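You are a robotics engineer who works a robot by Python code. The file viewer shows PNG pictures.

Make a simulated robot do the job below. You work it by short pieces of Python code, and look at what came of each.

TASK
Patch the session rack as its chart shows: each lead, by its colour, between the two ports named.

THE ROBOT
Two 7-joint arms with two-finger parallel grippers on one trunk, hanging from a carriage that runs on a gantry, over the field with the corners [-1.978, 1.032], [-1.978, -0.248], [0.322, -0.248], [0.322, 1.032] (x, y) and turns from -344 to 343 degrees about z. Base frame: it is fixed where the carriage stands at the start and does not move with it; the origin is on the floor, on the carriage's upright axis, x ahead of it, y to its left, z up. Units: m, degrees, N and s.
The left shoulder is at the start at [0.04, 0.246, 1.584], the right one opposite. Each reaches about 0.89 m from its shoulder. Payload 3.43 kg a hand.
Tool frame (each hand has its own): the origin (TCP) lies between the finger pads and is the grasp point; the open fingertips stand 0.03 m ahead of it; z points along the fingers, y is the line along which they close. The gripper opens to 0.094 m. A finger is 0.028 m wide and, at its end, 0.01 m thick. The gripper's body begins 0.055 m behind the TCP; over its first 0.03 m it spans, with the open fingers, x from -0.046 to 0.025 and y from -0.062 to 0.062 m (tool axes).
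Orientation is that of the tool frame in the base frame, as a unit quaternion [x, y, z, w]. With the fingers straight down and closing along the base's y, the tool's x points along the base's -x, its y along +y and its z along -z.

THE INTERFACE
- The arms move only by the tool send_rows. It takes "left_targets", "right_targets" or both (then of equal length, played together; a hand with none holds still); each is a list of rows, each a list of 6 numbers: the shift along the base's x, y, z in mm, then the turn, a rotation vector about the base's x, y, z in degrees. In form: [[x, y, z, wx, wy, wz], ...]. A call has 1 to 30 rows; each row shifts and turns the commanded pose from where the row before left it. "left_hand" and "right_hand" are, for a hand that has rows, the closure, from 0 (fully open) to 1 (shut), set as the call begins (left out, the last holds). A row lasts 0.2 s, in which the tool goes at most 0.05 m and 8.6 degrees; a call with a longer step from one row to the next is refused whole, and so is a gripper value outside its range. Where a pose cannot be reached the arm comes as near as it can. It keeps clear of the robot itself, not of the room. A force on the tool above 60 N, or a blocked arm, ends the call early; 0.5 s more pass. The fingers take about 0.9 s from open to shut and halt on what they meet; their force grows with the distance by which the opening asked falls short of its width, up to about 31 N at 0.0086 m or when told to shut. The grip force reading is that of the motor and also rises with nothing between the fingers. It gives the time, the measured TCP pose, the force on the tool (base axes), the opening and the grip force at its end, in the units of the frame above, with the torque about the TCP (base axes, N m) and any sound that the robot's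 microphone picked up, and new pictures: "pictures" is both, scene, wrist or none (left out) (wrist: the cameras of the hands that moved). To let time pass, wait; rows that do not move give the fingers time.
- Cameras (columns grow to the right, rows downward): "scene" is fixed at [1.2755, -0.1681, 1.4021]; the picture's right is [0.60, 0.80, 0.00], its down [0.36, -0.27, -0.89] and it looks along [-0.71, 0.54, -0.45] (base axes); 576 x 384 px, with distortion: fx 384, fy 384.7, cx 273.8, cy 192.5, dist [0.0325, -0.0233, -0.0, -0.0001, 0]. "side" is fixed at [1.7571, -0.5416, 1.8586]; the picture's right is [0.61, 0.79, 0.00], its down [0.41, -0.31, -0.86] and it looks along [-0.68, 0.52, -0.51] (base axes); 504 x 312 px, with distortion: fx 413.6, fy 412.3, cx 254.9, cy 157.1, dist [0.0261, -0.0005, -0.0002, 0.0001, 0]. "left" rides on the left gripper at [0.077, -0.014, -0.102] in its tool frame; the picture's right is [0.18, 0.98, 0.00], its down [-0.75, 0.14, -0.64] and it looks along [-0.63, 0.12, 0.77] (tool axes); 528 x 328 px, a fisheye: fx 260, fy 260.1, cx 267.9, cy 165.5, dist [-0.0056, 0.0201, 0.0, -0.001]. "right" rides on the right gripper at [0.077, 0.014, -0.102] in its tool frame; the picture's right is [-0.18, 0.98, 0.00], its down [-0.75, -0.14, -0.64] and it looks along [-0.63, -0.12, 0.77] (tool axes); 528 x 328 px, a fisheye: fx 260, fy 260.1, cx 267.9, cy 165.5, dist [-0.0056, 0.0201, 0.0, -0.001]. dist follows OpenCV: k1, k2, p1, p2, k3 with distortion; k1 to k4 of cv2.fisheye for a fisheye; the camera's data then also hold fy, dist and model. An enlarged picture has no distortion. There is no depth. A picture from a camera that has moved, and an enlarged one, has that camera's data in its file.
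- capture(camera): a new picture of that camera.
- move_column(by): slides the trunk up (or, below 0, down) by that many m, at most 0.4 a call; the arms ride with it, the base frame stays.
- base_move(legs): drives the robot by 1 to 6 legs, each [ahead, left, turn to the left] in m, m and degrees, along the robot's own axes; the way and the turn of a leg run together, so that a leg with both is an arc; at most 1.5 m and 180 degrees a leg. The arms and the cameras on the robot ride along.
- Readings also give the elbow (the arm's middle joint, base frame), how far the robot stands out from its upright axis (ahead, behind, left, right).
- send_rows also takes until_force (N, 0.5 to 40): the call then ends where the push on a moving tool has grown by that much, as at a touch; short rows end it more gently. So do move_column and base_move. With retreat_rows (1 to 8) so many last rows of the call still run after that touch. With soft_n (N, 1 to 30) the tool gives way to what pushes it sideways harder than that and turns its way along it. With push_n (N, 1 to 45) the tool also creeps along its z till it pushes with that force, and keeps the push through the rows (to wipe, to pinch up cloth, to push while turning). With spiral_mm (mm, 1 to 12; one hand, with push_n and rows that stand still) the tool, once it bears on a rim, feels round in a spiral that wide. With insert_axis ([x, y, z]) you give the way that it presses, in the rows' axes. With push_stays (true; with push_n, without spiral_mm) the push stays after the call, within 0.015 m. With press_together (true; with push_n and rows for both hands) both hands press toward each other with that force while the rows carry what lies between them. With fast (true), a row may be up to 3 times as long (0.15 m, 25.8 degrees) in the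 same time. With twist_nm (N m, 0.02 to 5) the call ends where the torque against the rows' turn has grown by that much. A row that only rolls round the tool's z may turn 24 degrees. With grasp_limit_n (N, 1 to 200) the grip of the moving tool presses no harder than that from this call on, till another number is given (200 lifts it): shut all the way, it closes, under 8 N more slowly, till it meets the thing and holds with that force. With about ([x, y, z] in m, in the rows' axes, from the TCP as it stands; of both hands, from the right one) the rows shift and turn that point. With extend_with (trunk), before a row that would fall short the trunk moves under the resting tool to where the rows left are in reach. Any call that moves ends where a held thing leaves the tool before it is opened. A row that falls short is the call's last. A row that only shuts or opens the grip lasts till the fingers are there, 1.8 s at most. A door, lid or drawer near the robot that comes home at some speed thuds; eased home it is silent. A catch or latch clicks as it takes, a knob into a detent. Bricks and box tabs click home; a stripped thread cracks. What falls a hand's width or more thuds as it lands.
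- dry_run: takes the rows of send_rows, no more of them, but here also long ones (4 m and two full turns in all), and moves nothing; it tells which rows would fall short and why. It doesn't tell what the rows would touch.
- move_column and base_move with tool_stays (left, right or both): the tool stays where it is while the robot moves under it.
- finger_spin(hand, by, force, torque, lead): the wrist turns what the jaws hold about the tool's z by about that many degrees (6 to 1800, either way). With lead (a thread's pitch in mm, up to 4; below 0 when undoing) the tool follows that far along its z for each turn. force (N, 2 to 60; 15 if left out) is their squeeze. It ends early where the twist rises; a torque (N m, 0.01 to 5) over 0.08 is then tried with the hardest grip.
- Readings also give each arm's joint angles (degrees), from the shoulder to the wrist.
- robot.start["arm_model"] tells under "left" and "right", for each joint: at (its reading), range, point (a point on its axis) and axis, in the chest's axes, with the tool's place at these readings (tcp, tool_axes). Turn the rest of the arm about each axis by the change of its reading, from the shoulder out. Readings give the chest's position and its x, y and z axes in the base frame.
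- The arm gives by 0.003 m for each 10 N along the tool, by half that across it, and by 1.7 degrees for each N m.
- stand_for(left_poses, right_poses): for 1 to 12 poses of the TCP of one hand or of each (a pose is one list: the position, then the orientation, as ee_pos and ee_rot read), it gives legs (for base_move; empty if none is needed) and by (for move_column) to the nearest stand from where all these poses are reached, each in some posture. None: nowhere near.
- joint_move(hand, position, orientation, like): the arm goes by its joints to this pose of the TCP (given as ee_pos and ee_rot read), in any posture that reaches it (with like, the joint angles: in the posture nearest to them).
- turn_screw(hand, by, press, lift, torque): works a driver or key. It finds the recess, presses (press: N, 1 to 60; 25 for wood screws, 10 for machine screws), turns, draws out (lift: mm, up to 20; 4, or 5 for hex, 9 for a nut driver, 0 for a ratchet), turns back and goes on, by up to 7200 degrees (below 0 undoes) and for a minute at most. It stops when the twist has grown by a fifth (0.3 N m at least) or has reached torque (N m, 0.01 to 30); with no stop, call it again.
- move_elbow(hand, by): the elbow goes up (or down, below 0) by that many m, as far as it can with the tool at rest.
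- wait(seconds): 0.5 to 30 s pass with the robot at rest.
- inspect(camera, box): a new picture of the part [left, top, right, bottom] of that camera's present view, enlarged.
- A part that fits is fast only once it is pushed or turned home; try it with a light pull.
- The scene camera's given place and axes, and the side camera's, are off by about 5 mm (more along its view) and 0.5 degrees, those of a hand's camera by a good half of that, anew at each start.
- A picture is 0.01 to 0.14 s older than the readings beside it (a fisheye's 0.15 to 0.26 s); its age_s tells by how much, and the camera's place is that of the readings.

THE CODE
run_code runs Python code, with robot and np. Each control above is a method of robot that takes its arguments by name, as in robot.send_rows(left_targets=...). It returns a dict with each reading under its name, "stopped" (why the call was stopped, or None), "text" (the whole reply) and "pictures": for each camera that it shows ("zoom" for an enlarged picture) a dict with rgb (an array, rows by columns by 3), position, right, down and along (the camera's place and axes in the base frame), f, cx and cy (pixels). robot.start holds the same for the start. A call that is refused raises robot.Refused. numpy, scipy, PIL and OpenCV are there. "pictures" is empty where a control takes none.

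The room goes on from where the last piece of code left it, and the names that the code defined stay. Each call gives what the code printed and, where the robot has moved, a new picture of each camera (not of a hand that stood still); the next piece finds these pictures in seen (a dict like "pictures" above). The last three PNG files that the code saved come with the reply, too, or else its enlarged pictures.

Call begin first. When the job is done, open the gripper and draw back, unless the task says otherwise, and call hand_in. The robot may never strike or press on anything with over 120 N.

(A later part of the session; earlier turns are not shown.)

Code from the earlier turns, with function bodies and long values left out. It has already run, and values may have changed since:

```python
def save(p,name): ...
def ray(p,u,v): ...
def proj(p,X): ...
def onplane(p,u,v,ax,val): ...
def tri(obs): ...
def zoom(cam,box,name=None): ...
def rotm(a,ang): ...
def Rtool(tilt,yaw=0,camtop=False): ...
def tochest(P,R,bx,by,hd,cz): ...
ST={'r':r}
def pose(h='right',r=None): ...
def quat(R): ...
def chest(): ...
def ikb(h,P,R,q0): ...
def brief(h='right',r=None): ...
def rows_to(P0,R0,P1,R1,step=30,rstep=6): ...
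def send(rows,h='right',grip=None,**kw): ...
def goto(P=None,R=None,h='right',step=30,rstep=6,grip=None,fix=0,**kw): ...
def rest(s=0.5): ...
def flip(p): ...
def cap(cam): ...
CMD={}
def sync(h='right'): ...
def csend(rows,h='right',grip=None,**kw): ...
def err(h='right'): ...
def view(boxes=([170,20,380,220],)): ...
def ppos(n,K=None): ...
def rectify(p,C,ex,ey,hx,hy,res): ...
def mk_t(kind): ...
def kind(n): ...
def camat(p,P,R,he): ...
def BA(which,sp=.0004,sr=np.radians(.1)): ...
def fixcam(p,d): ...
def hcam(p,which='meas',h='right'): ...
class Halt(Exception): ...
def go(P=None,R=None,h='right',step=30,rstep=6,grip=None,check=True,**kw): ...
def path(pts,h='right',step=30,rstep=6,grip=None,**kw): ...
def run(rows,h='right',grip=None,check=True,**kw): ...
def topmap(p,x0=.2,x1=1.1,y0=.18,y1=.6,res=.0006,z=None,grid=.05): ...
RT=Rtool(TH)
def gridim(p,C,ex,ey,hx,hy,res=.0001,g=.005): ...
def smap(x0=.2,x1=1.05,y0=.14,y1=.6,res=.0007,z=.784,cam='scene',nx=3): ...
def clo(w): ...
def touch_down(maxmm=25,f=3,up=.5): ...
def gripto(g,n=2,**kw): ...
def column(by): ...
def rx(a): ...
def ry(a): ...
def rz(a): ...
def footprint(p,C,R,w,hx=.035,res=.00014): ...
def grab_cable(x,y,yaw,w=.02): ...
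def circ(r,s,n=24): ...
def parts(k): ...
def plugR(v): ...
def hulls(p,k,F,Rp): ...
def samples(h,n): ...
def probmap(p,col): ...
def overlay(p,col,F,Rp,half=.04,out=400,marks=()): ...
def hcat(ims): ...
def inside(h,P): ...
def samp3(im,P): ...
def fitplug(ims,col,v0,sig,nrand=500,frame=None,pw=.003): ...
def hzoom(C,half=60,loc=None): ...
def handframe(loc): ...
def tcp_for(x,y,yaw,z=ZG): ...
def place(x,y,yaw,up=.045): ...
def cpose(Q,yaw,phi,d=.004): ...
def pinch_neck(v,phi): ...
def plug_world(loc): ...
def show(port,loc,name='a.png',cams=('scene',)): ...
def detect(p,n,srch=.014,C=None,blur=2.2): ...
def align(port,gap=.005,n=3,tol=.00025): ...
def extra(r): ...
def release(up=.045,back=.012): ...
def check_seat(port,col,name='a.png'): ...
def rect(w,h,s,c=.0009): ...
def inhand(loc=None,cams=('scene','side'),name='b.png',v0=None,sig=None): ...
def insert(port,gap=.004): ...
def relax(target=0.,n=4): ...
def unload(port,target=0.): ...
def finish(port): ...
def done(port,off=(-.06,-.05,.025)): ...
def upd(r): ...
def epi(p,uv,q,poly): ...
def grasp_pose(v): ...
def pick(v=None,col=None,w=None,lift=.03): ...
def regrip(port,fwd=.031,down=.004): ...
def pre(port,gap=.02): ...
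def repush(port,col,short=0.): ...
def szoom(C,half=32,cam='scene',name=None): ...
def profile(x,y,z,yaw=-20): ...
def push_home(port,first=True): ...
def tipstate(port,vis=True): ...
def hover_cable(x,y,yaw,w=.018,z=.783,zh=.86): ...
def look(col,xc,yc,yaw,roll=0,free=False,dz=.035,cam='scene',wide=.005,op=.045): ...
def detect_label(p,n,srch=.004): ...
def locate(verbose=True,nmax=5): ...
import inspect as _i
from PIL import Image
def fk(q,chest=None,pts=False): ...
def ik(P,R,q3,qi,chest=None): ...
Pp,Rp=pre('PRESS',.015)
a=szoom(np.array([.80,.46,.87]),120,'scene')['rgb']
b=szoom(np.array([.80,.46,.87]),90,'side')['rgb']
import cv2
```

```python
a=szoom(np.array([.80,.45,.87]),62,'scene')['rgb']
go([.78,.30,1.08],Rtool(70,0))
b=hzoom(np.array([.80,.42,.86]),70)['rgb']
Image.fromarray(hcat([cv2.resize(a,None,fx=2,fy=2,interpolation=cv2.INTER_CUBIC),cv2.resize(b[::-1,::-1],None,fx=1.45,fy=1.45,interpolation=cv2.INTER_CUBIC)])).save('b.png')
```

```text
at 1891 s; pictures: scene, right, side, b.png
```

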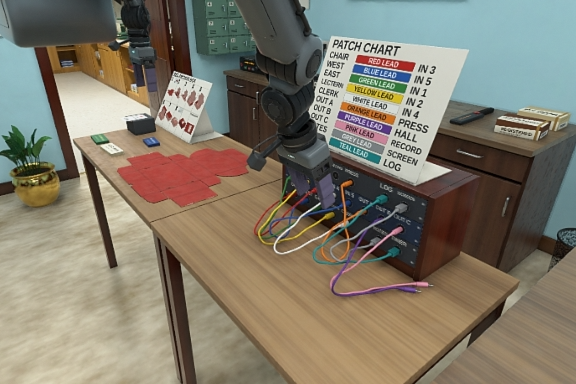

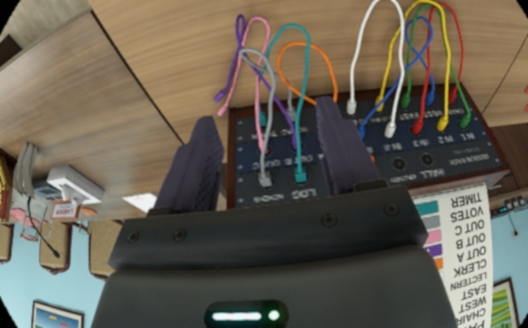

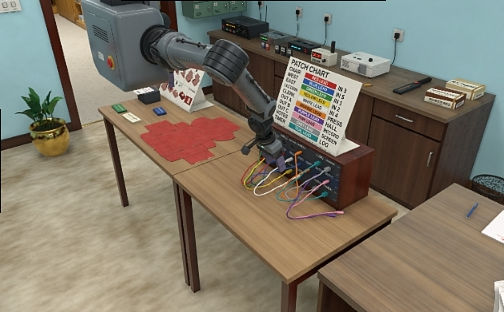

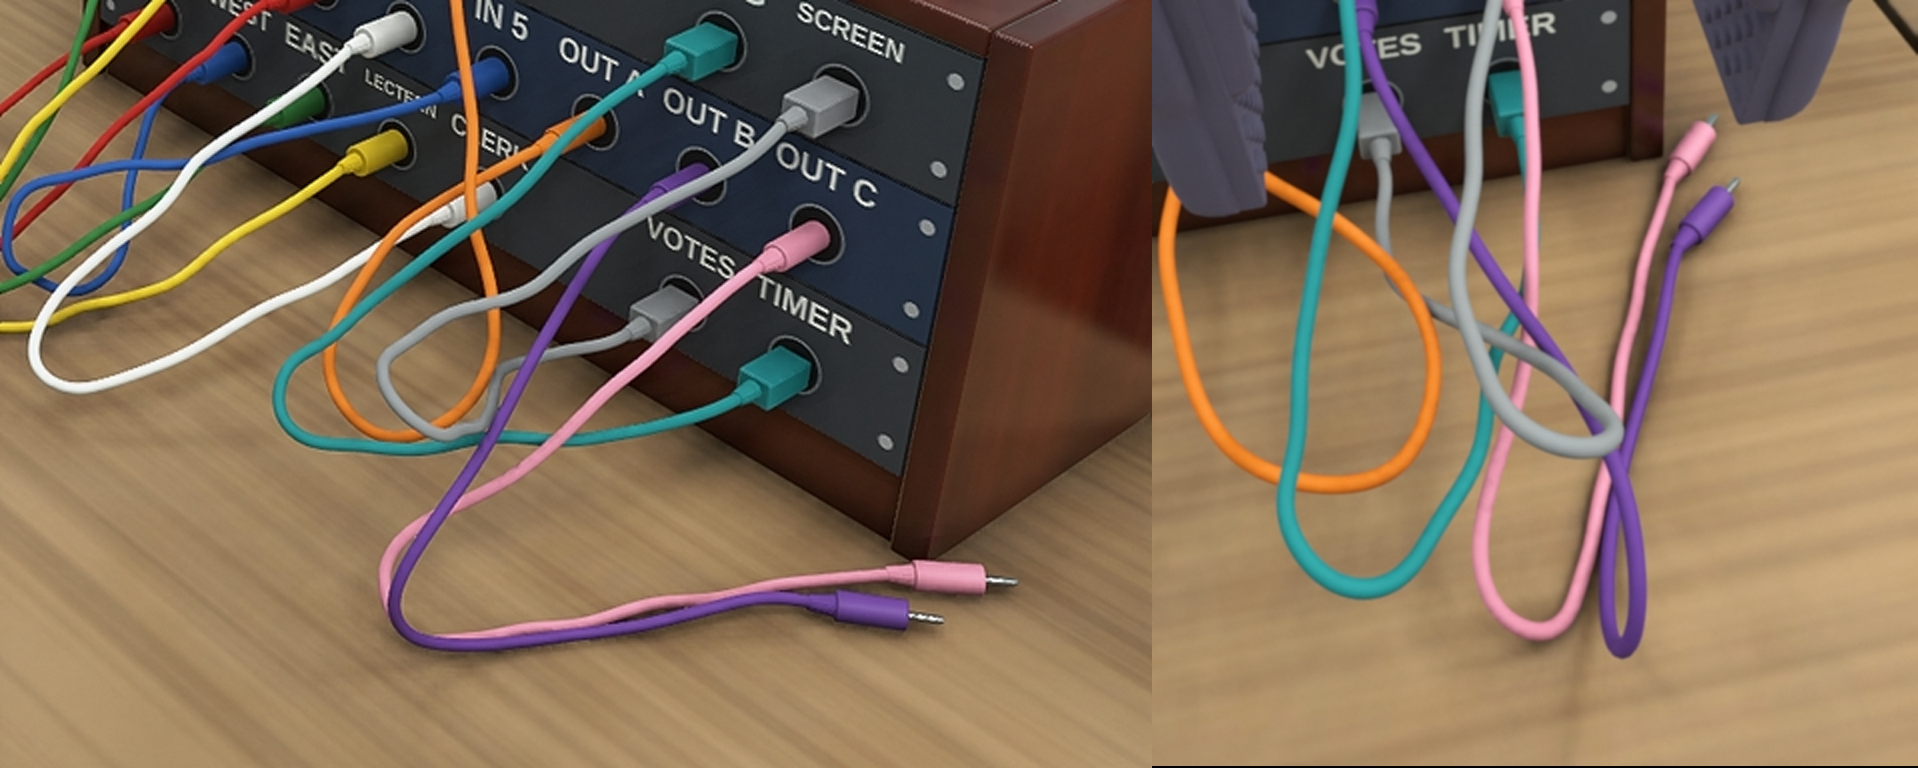

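```python
go([.88,.36,1.06],Rtool(62,8))
upd(robot.move_column(by=1.38-ST['r']['chest position'][2],tool_stays='right'));sync();brief()
RS=Rtool(62,8)
go([.925,.47,.98],RS,grip=0.0)
go([.925,.49,.90],RS,step=12); brief()
Image.fromarray(topmap(hcam(cap('right')),.78,1.0,.44,.62,res=.0003,z=.783,grid=.02)).save('a.png')
Image.fromarray(cv2.resize(szoom(np.array([.86,.50,.88]),60,'scene')['rgb'],None,fx=1.5,fy=1.5,interpolation=cv2.INTER_CUBIC)).save('b.png')
```

```text
t 1894.4 pos [0.8804, 0.3609, 1.0599] F [-0.3, -0.3, -0.8] M [-0.01, -0.02, -0.01] w 0.0602 gf 0.0 q [36.9, 110.0, -71.1, 113.4, -26.6, 2.4, 91.0] elb [0.8842, 0.0039, 1.4605]
t 1897.6 pos [0.9252, 0.4886, 0.8986] F [-0.4, 0.0, 0.0] M [0.0, 0.01, -0.04] w 0.0936 gf 0.2 q [35.2, 72.9, -65.7, 67.5, -30.7, 5.8, 74.3] elb [0.8737, 0.1335, 1.285]
at 1898 s; pictures: scene, right, left, side, a.png, b.png
```

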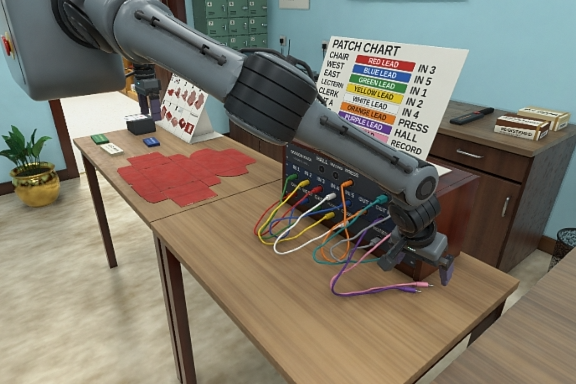

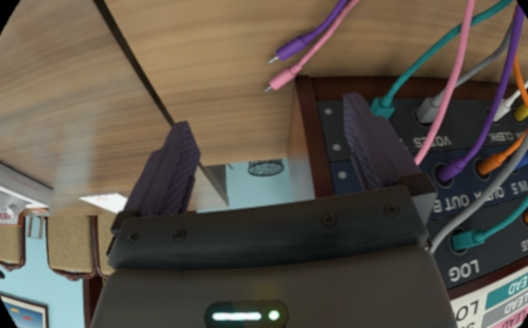

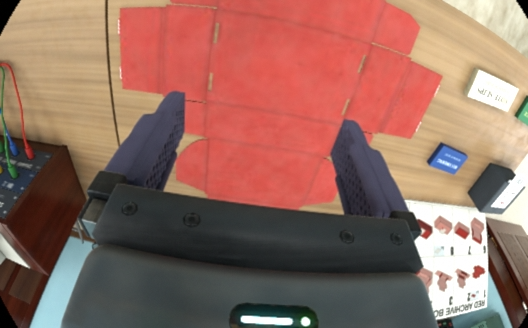

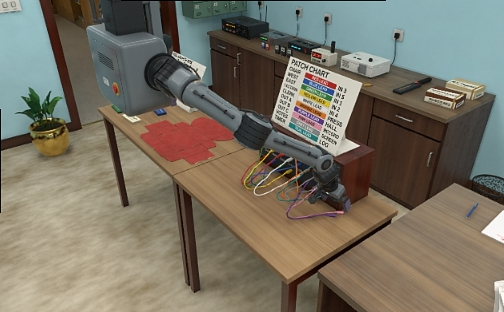

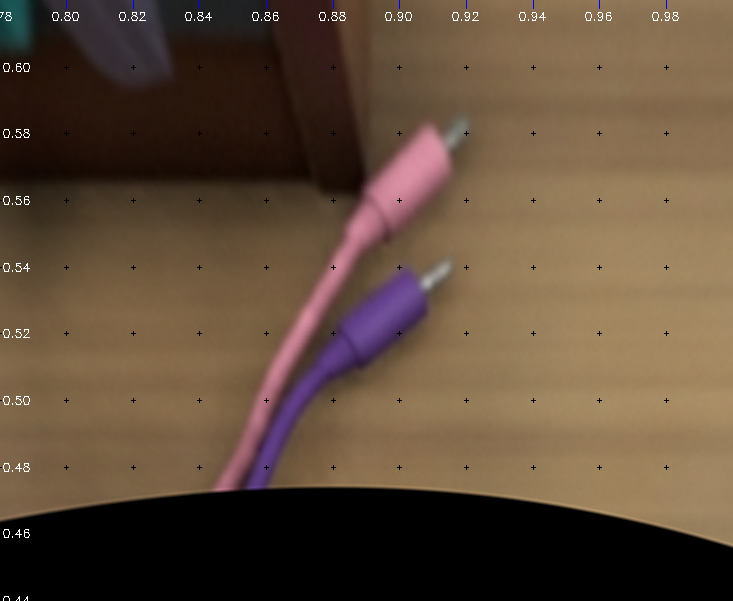

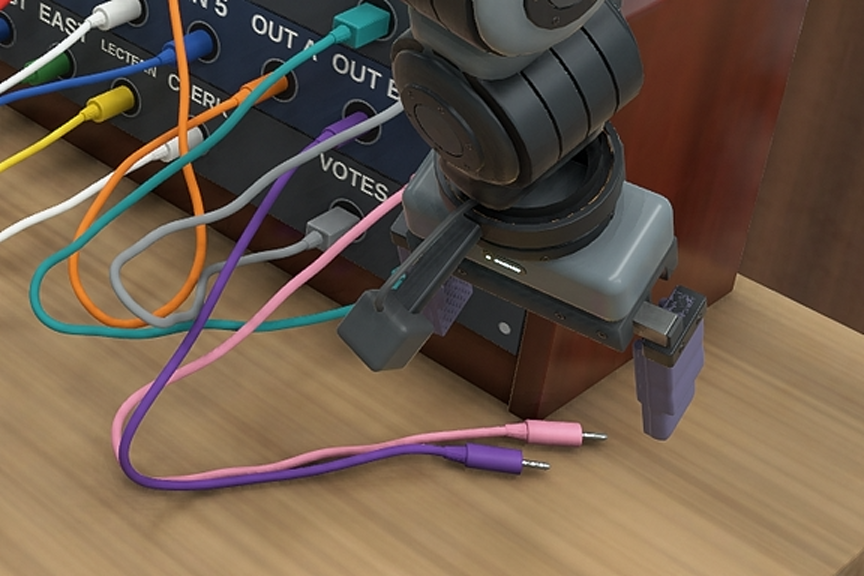

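```python
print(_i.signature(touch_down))
go([.899,.503,.86],RS,step=8,until_force=4)
go([.899,.503,.825],RS,step=6,until_force=4); brief()
Image.fromarray(topmap(hcam(cap('right')),.78,1.0,.44,.62,res=.0003,z=.783,grid=.02)).save('a.png')
```

```text
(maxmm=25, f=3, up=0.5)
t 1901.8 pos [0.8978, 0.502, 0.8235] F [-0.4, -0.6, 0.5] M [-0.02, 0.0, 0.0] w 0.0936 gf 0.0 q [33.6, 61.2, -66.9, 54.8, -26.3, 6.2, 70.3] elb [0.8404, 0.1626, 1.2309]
at 1902 s; pictures: scene, right, side, a.png
```

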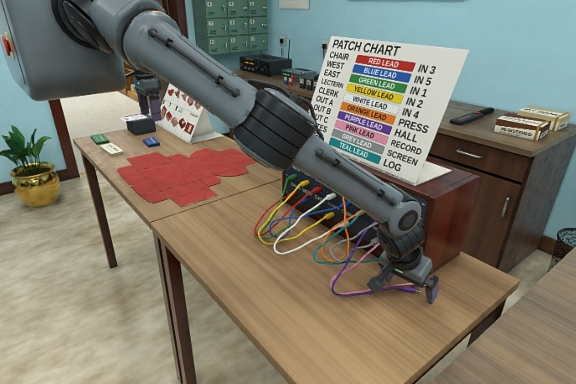

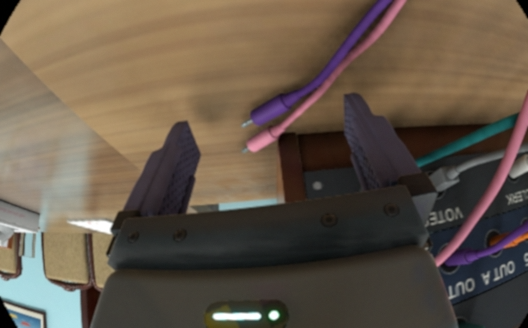

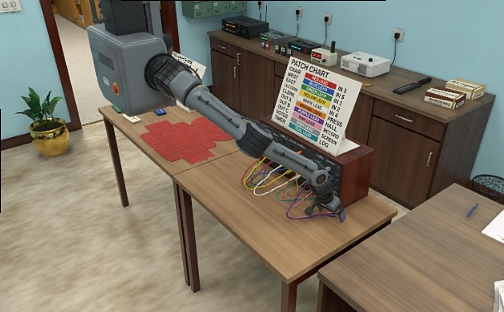

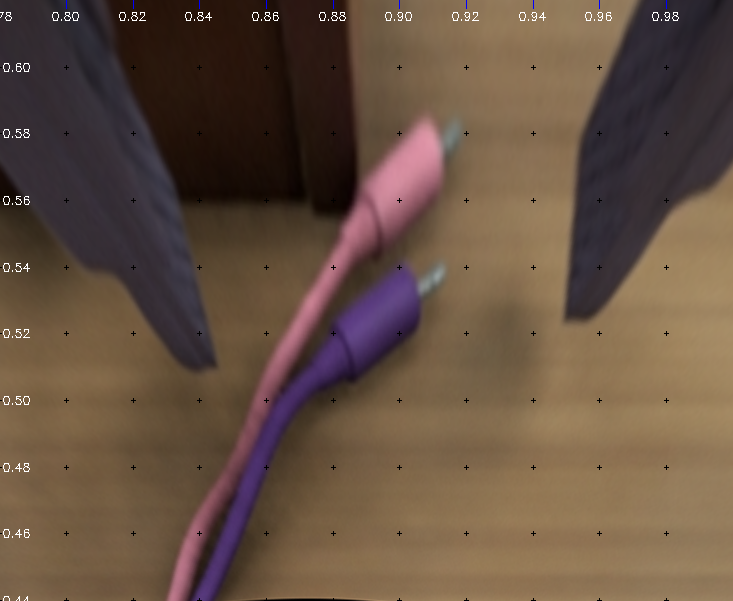

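```python
touch_down(20,3,1.0)
P=CMD['right'][0].copy(); print(P)
go(P+np.array([.035,-.008,0]),RS,step=5,until_force=6)
go(P+np.array([.072,-.030,0]),RS,step=5,until_force=6); brief()
robot.wait(seconds=1)
Image.fromarray(smap(.70,1.05,.28,.62,nx=1,cam='scene',res=.0005)).save('a.png')
```

```text
STOPPED: stopped in row 10 (right hand): the force on the tool change
touch 0.8121
[0.899  0.5024 0.8131]
t 1909.1 pos [0.9708, 0.4731, 0.815] F [0.2, -0.7, 0.8] M [0.01, -0.02, -0.02] w 0.0936 gf 0.0 q [35.4, 57.7, -69.0, 35.9, -27.7, 19.9, 62.7] elb [0.8299, 0.1738, 1.2214]
at 1910 s; pictures: scene, right, side, a.png
```

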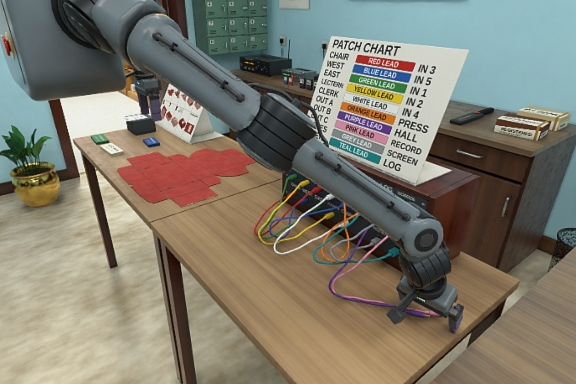

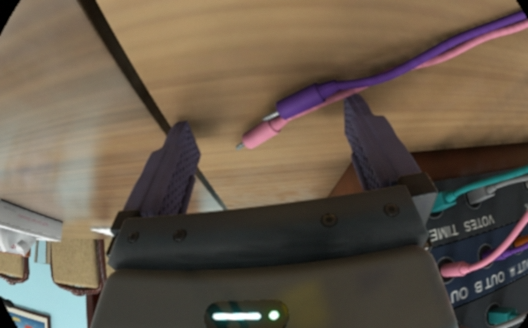

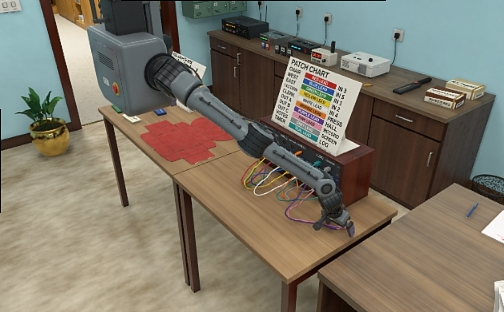

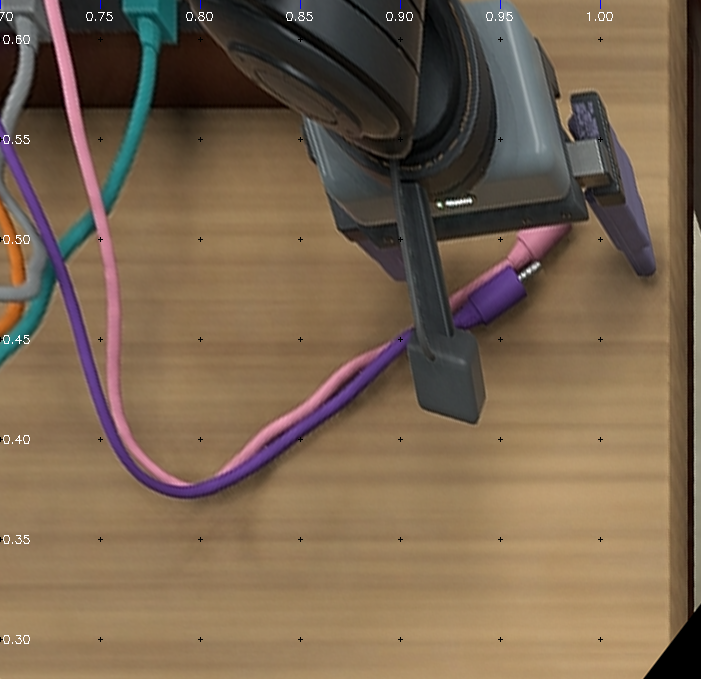

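```python
P=CMD['right'][0].copy()
go(P+np.array([-.022,.018,0]),RS,step=2.5,until_force=6)
go([.949,.485,.88],RS,step=8)
go([.94,.44,.98],RS,grip=clo(.04))
go([.86,.30,1.05],Rtool(62,-20))
Image.fromarray(smap(.70,1.05,.28,.62,nx=1,cam='side',res=.0005)).save('a.png')
```

```text
at 1918 s; pictures: scene, right, side, a.png
```

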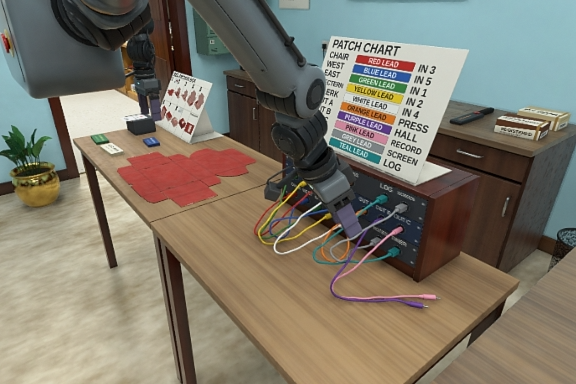

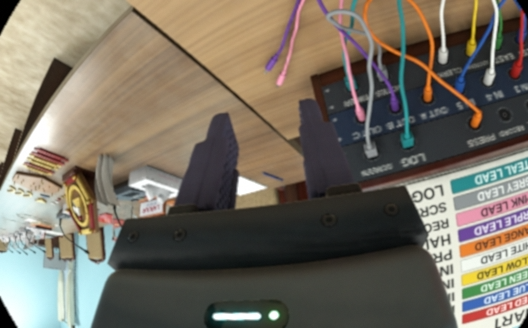

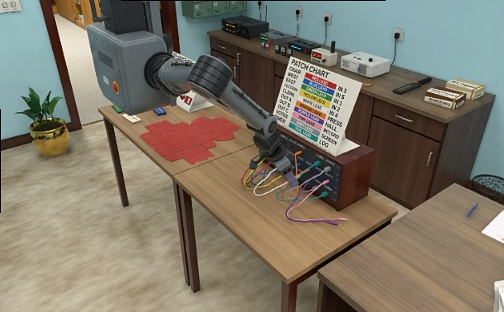

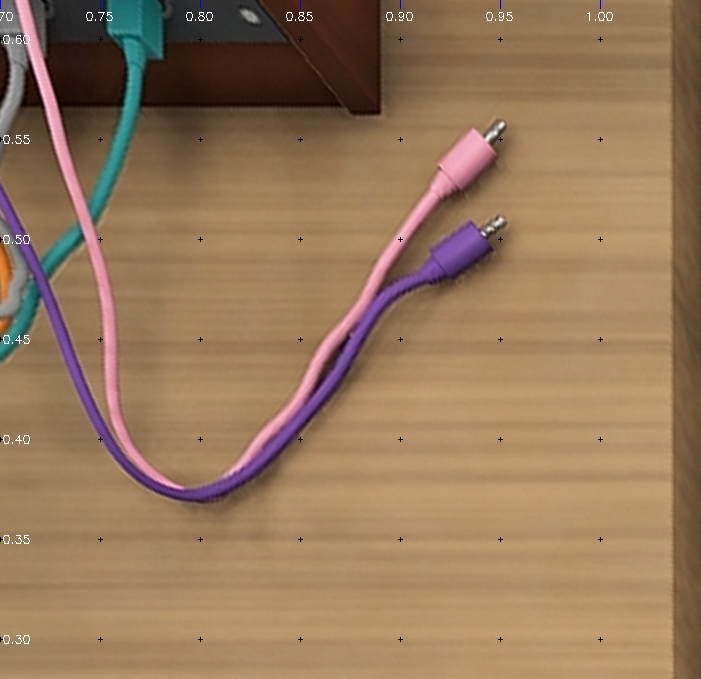

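```python
R=Rtool(62,-43)
go([.93,.45,1.0],R,grip=clo(.026))
go([.935,.50,.93],R,step=14)
go([.93,.52,.865],R,step=8,until_force=4); brief()
Image.fromarray(cv2.resize(szoom(np.array([.90,.54,.88]),60,'scene')['rgb'],None,fx=1.5,fy=1.5,interpolation=cv2.INTER_CUBIC)).save('b.png')
```

```text
t 1924.7 pos [0.931, 0.5201, 0.8683] F [0.4, -0.3, 0.0] M [-0.01, 0.0, 0.02] w 0.0264 gf 0.1 q [39.4, 61.4, -64.8, 61.7, -36.4, -24.4, 118.8] elb [0.8427, 0.1772, 1.2436]
at 1925 s; pictures: scene, right, side, b.png
```

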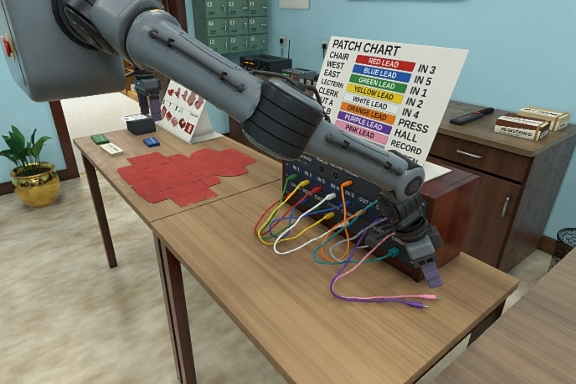

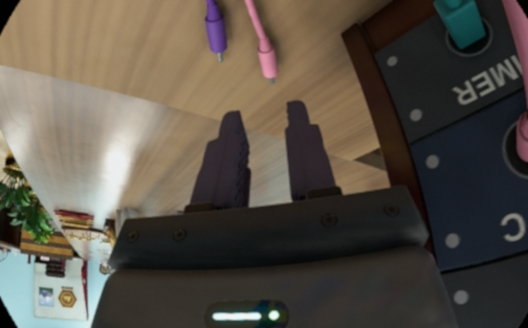

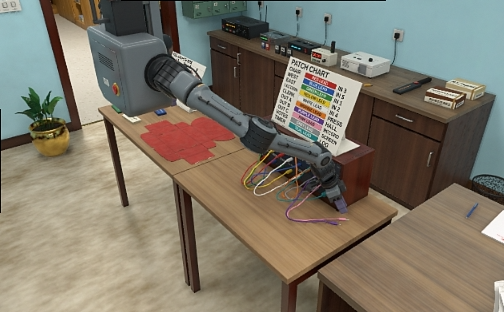

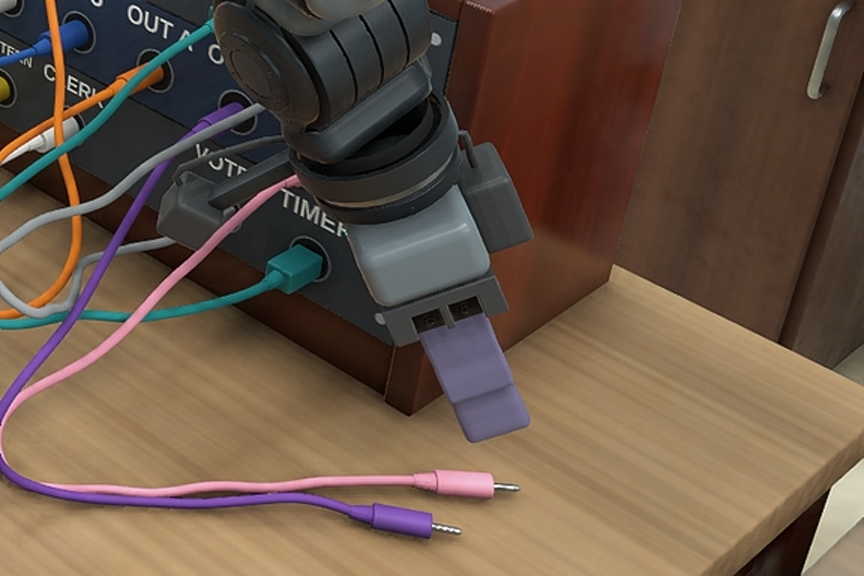

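```python
v,s=look('pink',.936,.538,-44,op=.026); brief()
```

```text
pink front [  0.9451   0.5456   0.7868 -43.5794  -0.6394   0.    ] score 1.72 q [38.6, 57.8, -63.3, 57.4, -35.1, -25.1, 117.0]
t 1927.5 pos [0.9252, 0.5276, 0.8499] F [0.3, 0.3, 0.3] M [0.0, 0.0, -0.02] w 0.0264 gf 0.1 q [38.6, 57.8, -63.3, 57.4, -35.1, -25.1, 117.0] elb [0.8257, 0.1858, 1.2312]
at 1927 s; pictures: scene, right, side, a.png
```

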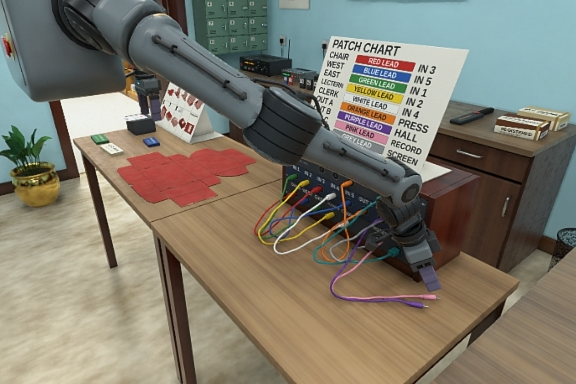

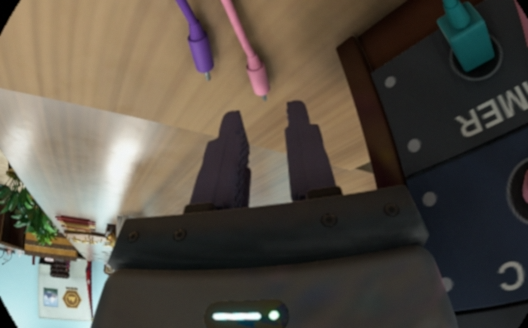

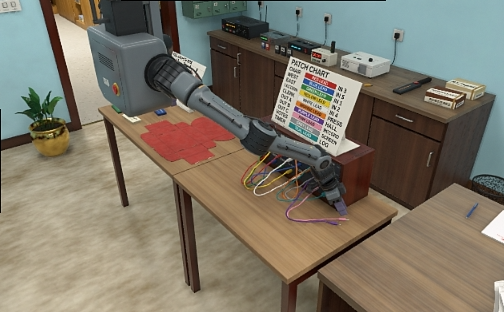

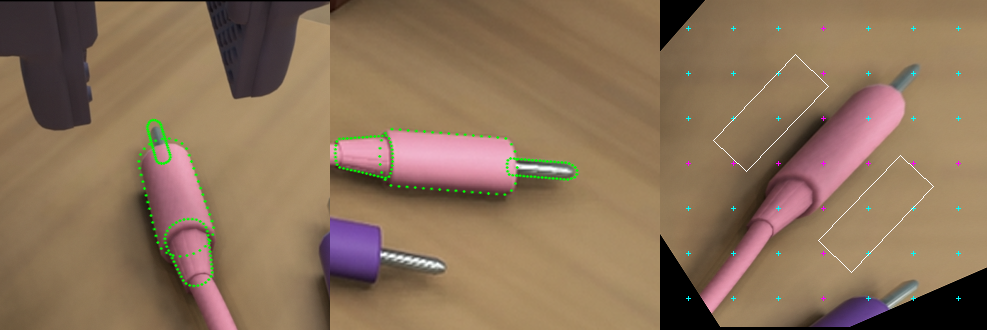

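```python
pick(w=.022)
path([([.95,.50,.90],Rtool(62,-40)),([.96,.46,1.02],Rtool(62,-30)),([.94,.42,1.09],Rtool(62,-25))],step=12); brief()
Image.fromarray(cv2.resize(szoom(np.array([.85,.44,.92]),85,'scene')['rgb'],None,fx=1.5,fy=1.5,interpolation=cv2.INTER_CUBIC)).save('b.png')
```

```text
STOPPED: stopped in row 7 (right hand): the force on the tool changed
touch 0.8134
t 1934.8 pos [0.9268, 0.5259, 0.8132] F [-0.3, 0.0, -0.2] M [0.02, 0.0, -0.02] w 0.0105 gf 31.1 q [37.5, 52.8, -64.1, 49.1, -30.6, -22.0, 112.9] elb [0.811, 0.1964, 1.2086]
t 1941.4 pos [0.9386, 0.4197, 1.0905] F [0.1, 0.9, -0.2] M [0.01, -0.03, 0.01] w 0.0105 gf 30.9 q [40.7, 100.2, -59.2, 103.9, -47.0, -11.7, 120.5] elb [0.8952, 0.0356, 1.4195]
at 1942 s; pictures: scene, right, side, b.png
```

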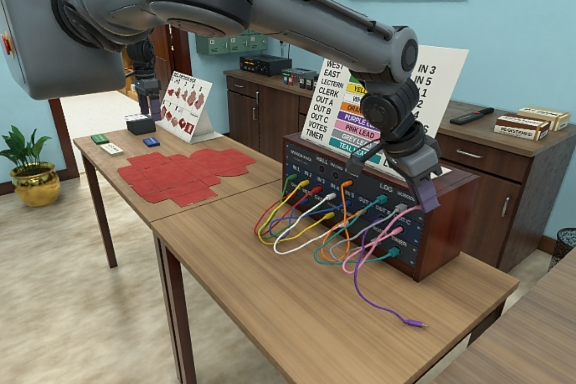

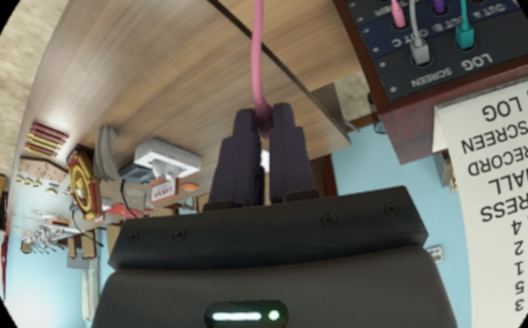

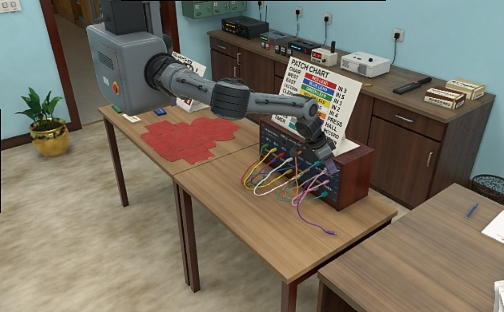

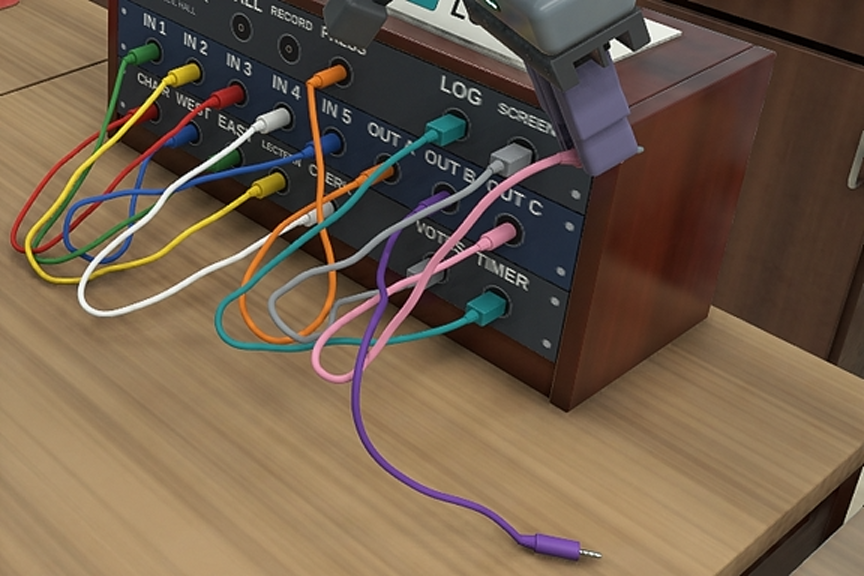

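```python
profile(.96,.44,1.07,-35)
```

```text
loc ['OUTB*'] [-0.87  0.28  0.79] res 0.01
in hand [  0.1   28.02 -27.84] [-0.1  0.1  0. ] score 1.67
at 1943 s; pictures: scene, right, side, b.png
```

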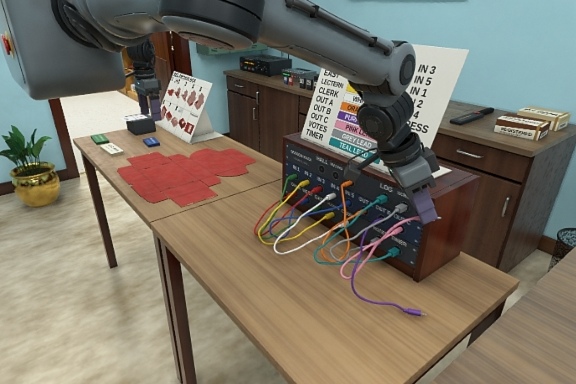

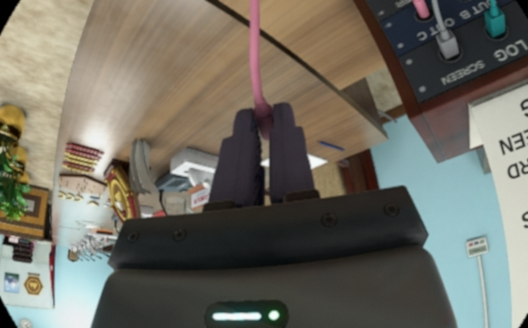

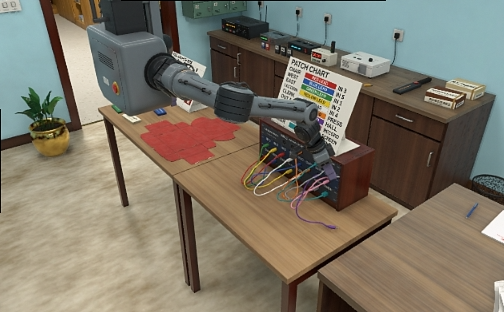

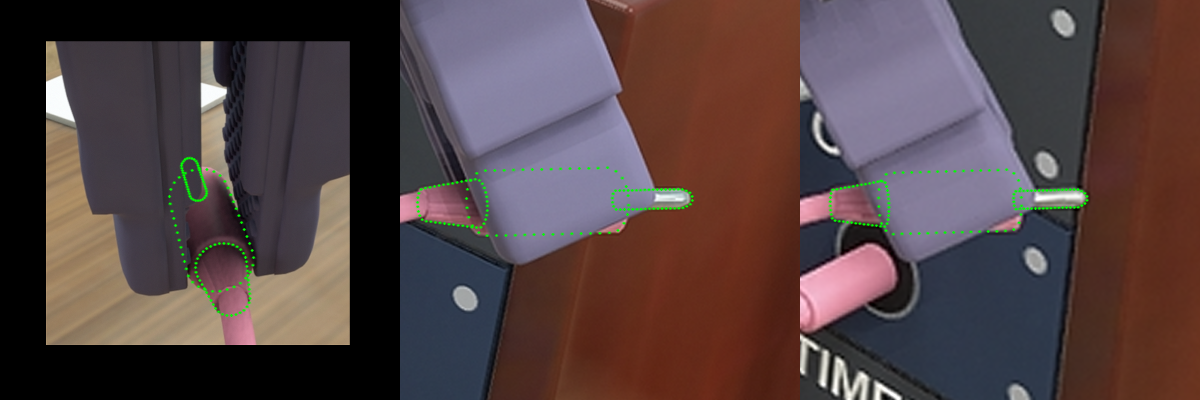

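```python
upd(robot.move_column(by=.10,tool_stays='right'));sync()
path([([.88,.41,1.15],Rtool(62,-20)),([.74,.43,1.15],RT)],step=12); brief()
go([.66,.45,1.10],RT,step=8,until_force=4); brief()
go([.60,.47,1.05],RT,step=8,until_force=4); brief()
Image.fromarray(cv2.resize(szoom(np.array([.76,.44,.92]),75,'scene')['rgb'],None,fx=1.7,fy=1.7,interpolation=cv2.INTER_CUBIC)).save('b.png')
```

```text
t 1949.5 pos [0.7389, 0.4296, 1.1525] F [-0.2, -0.5, -0.2] M [0.0, 0.03, 0.0] w 0.0105 gf 30.7 q [32.8, 90.2, -51.1, 122.8, -48.6, -23.0, 114.3] elb [0.8948, 0.0797, 1.4706]
t 1953.8 pos [0.6585, 0.4492, 1.1021] F [-0.2, 0.6, -1.0] M [-0.02, -0.02, 0.01] w 0.0105 gf 31.1 q [37.5, 73.9, -58.3, 120.2, -53.0, -36.8, 117.8] elb [0.8741, 0.1346, 1.3955]
t 1957.5 pos [0.5982, 0.4695, 1.0534] F [-0.2, 0.2, -0.4] M [-0.01, -0.02, -0.03] w 0.0105 gf 31.3 q [36.5, 60.8, -61.1, 113.1, -51.2, -45.5, 115.6] elb [0.841, 0.174, 1.339]
at 1958 s; pictures: scene, right, left, side, b.png
```

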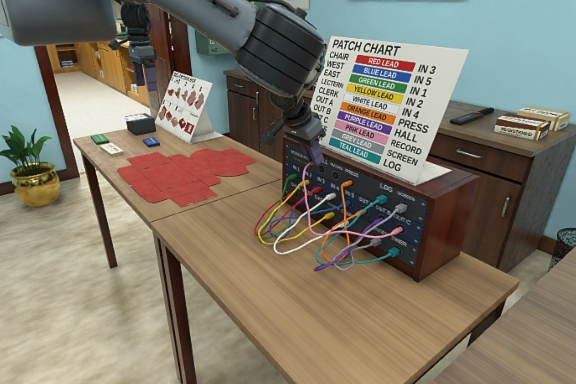

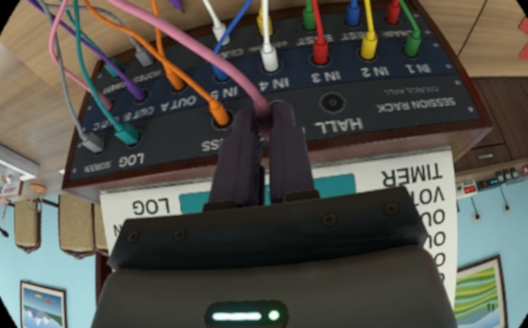

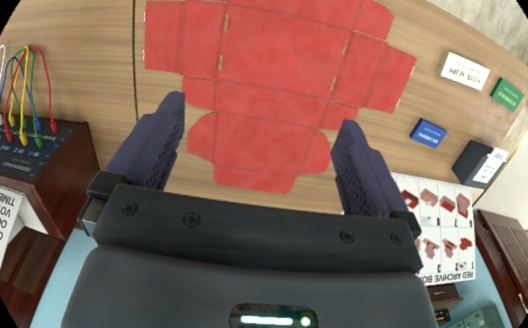

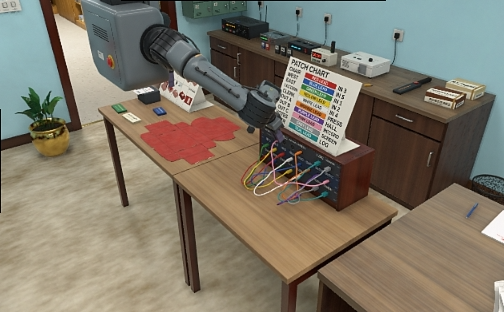

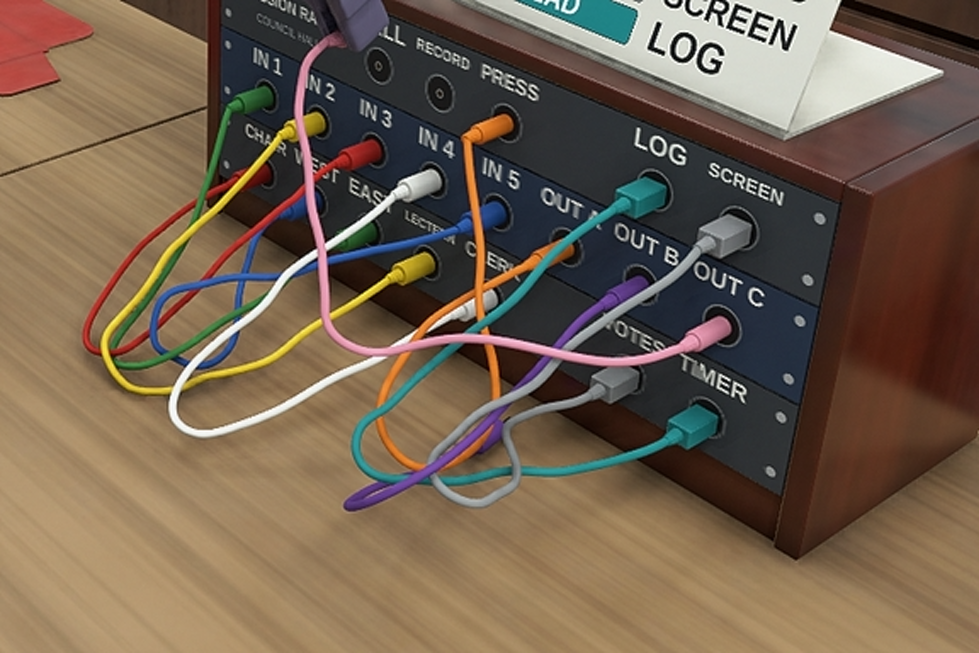

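```python
Pp,Rp=pre('RECORD',.015)
go(Pp,Rp,step=8,until_force=4); brief()
insert('RECORD')
```

```text
t 1960.7 pos [0.5923, 0.5059, 0.9944] F [0.0, -0.1, -0.7] M [0.02, 0.0, 0.01] w 0.0105 gf 30.7 q [36.5, 53.8, -65.7, 99.3, -39.6, -43.2, 103.9] elb [0.812, 0.19, 1.3083]
loc ['HALL', 'HALL*', 'IN3*', 'IN5*', 'IN2*'] [ 0.86 -0.03  0.53] res 0.02
tip-port [-2.11 -7.27  2.74] rot [0.22 0.13 0.18]
loc ['HALL', 'HALL*', 'IN3*', 'IN2*', 'OUTA*'] [ 0.15 -0.08  0.58] res 0.03
tip-port [ 0.73 -3.93 -0.26] rot [0.01 0.11 0.13]
loc ['HALL', 'HALL*', 'IN3*', 'IN2*', 'OUTA*'] [-0.07 -0.32  0.93] res 0.03
tip-port [ 0.   -3.27 -0.32] rot [0.01 0.09 0.15]
(-0.3,3.9,-0.1|2,-2,-3) STOPPED: stopped in row 5 (right hand): the force on the tool changed
(-0.2,8.7,-0.1|1,-3,-2) unloaded [0.28, -1.05, -0.94]
(-0.2,8.7,-0.1|0,-0,-1) regripped: h [  0.5  30.6 -22.9] [0.31, 0.03, 0.17] 0.0107
(0.1,8.7,-0.2|0,0,0) (0.1,8.8,-0.2|-0,-3,-0) (0.2,9.1,-0.2|-0,-7,-0) (0.2,9.8,-0.2|0,-9,0) (0.1,10.3,-0.2|1,-10,-2) (0.2,13.0,-0.2|1,-9,-2) HEARD snap
(0.2,14.7,-0.2|1,-9,-3) (0.2,14.7,-0.2|0,-14,-2) snap True depth 14.7 of 14
unloaded [-0.64, 4.1, 0.2]
(0.3,14.6,-0.0|-0,4,0) unloaded [-0.19, 0.89, -0.45]
at 1991 s; pictures: scene, right, side, 5317_zoom.png, 5318_zoom.png, 5319_zoom.png
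```

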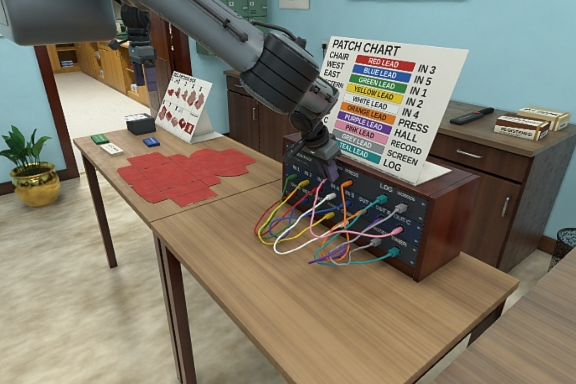

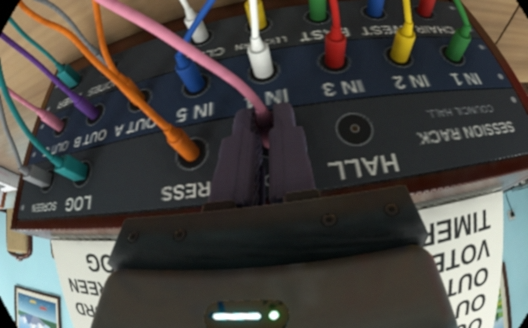

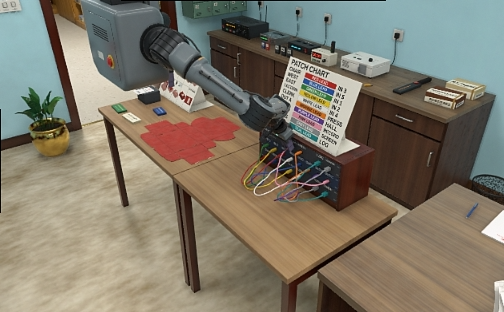

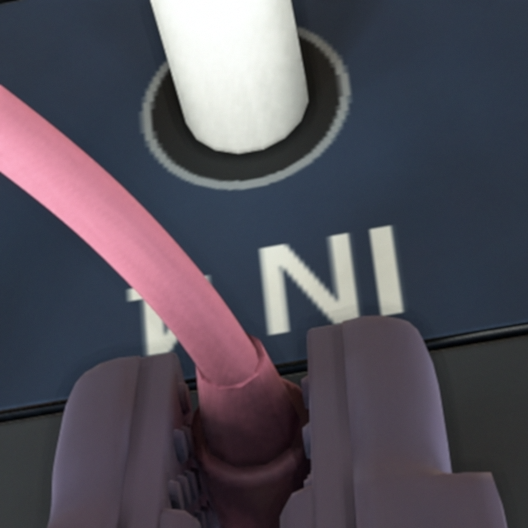

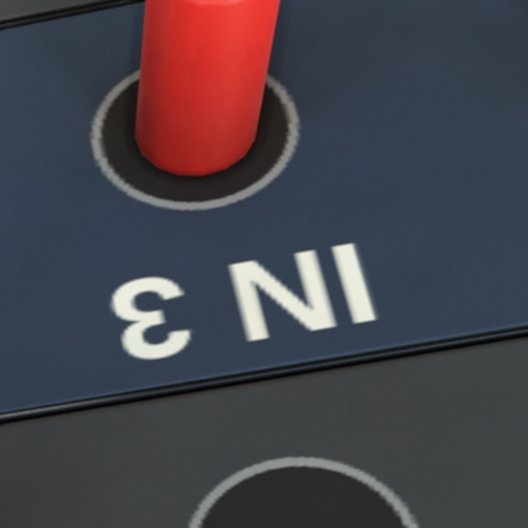

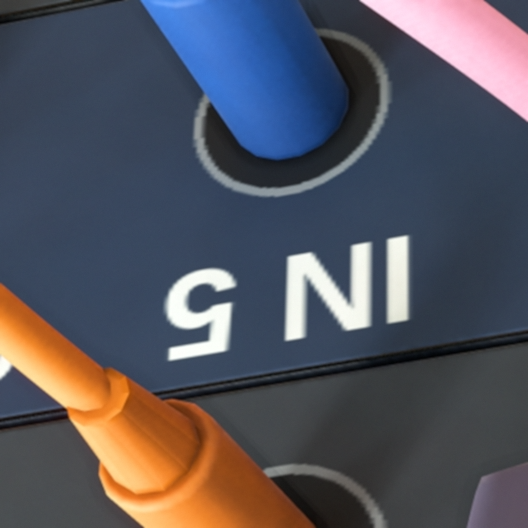

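```python
done('RECORD',(-.05,-.06,.045))
go([.60,.34,1.08],RT)
go([.70,.22,1.0],Rtool(62,0))
go([.72,.20,.93],Rtool(62,0)); brief()
A=szoom(np.array([.75,.42,.85]),55,'scene'); B=hzoom(np.array([.74,.42,.84]),110)
Image.fromarray(hcat([cv2.resize(A['rgb'],None,fx=1.7,fy=1.7,interpolation=cv2.INTER_CUBIC),cv2.resize(B['rgb'][::-1,::-1],None,fx=1.45,fy=1.45,interpolation=cv2.INTER_CUBIC)])).save('b.png')
```

```text
RECORD pink front face - port [-0.01  0.79  0.01] [0.3 1.  0. ] score 3.49
t 1999.5 pos [0.7209, 0.2007, 0.9305] F [0.1, -0.4, -0.1] M [-0.04, -0.02, -0.01] w 0.0596 gf 0.0 q [-3.0, 82.2, -82.6, 115.7, 28.2, -30.0, 74.7] elb [0.8863, 0.0478, 1.4048]
at 1999 s; pictures: scene, right, side, a.png, b.png
```

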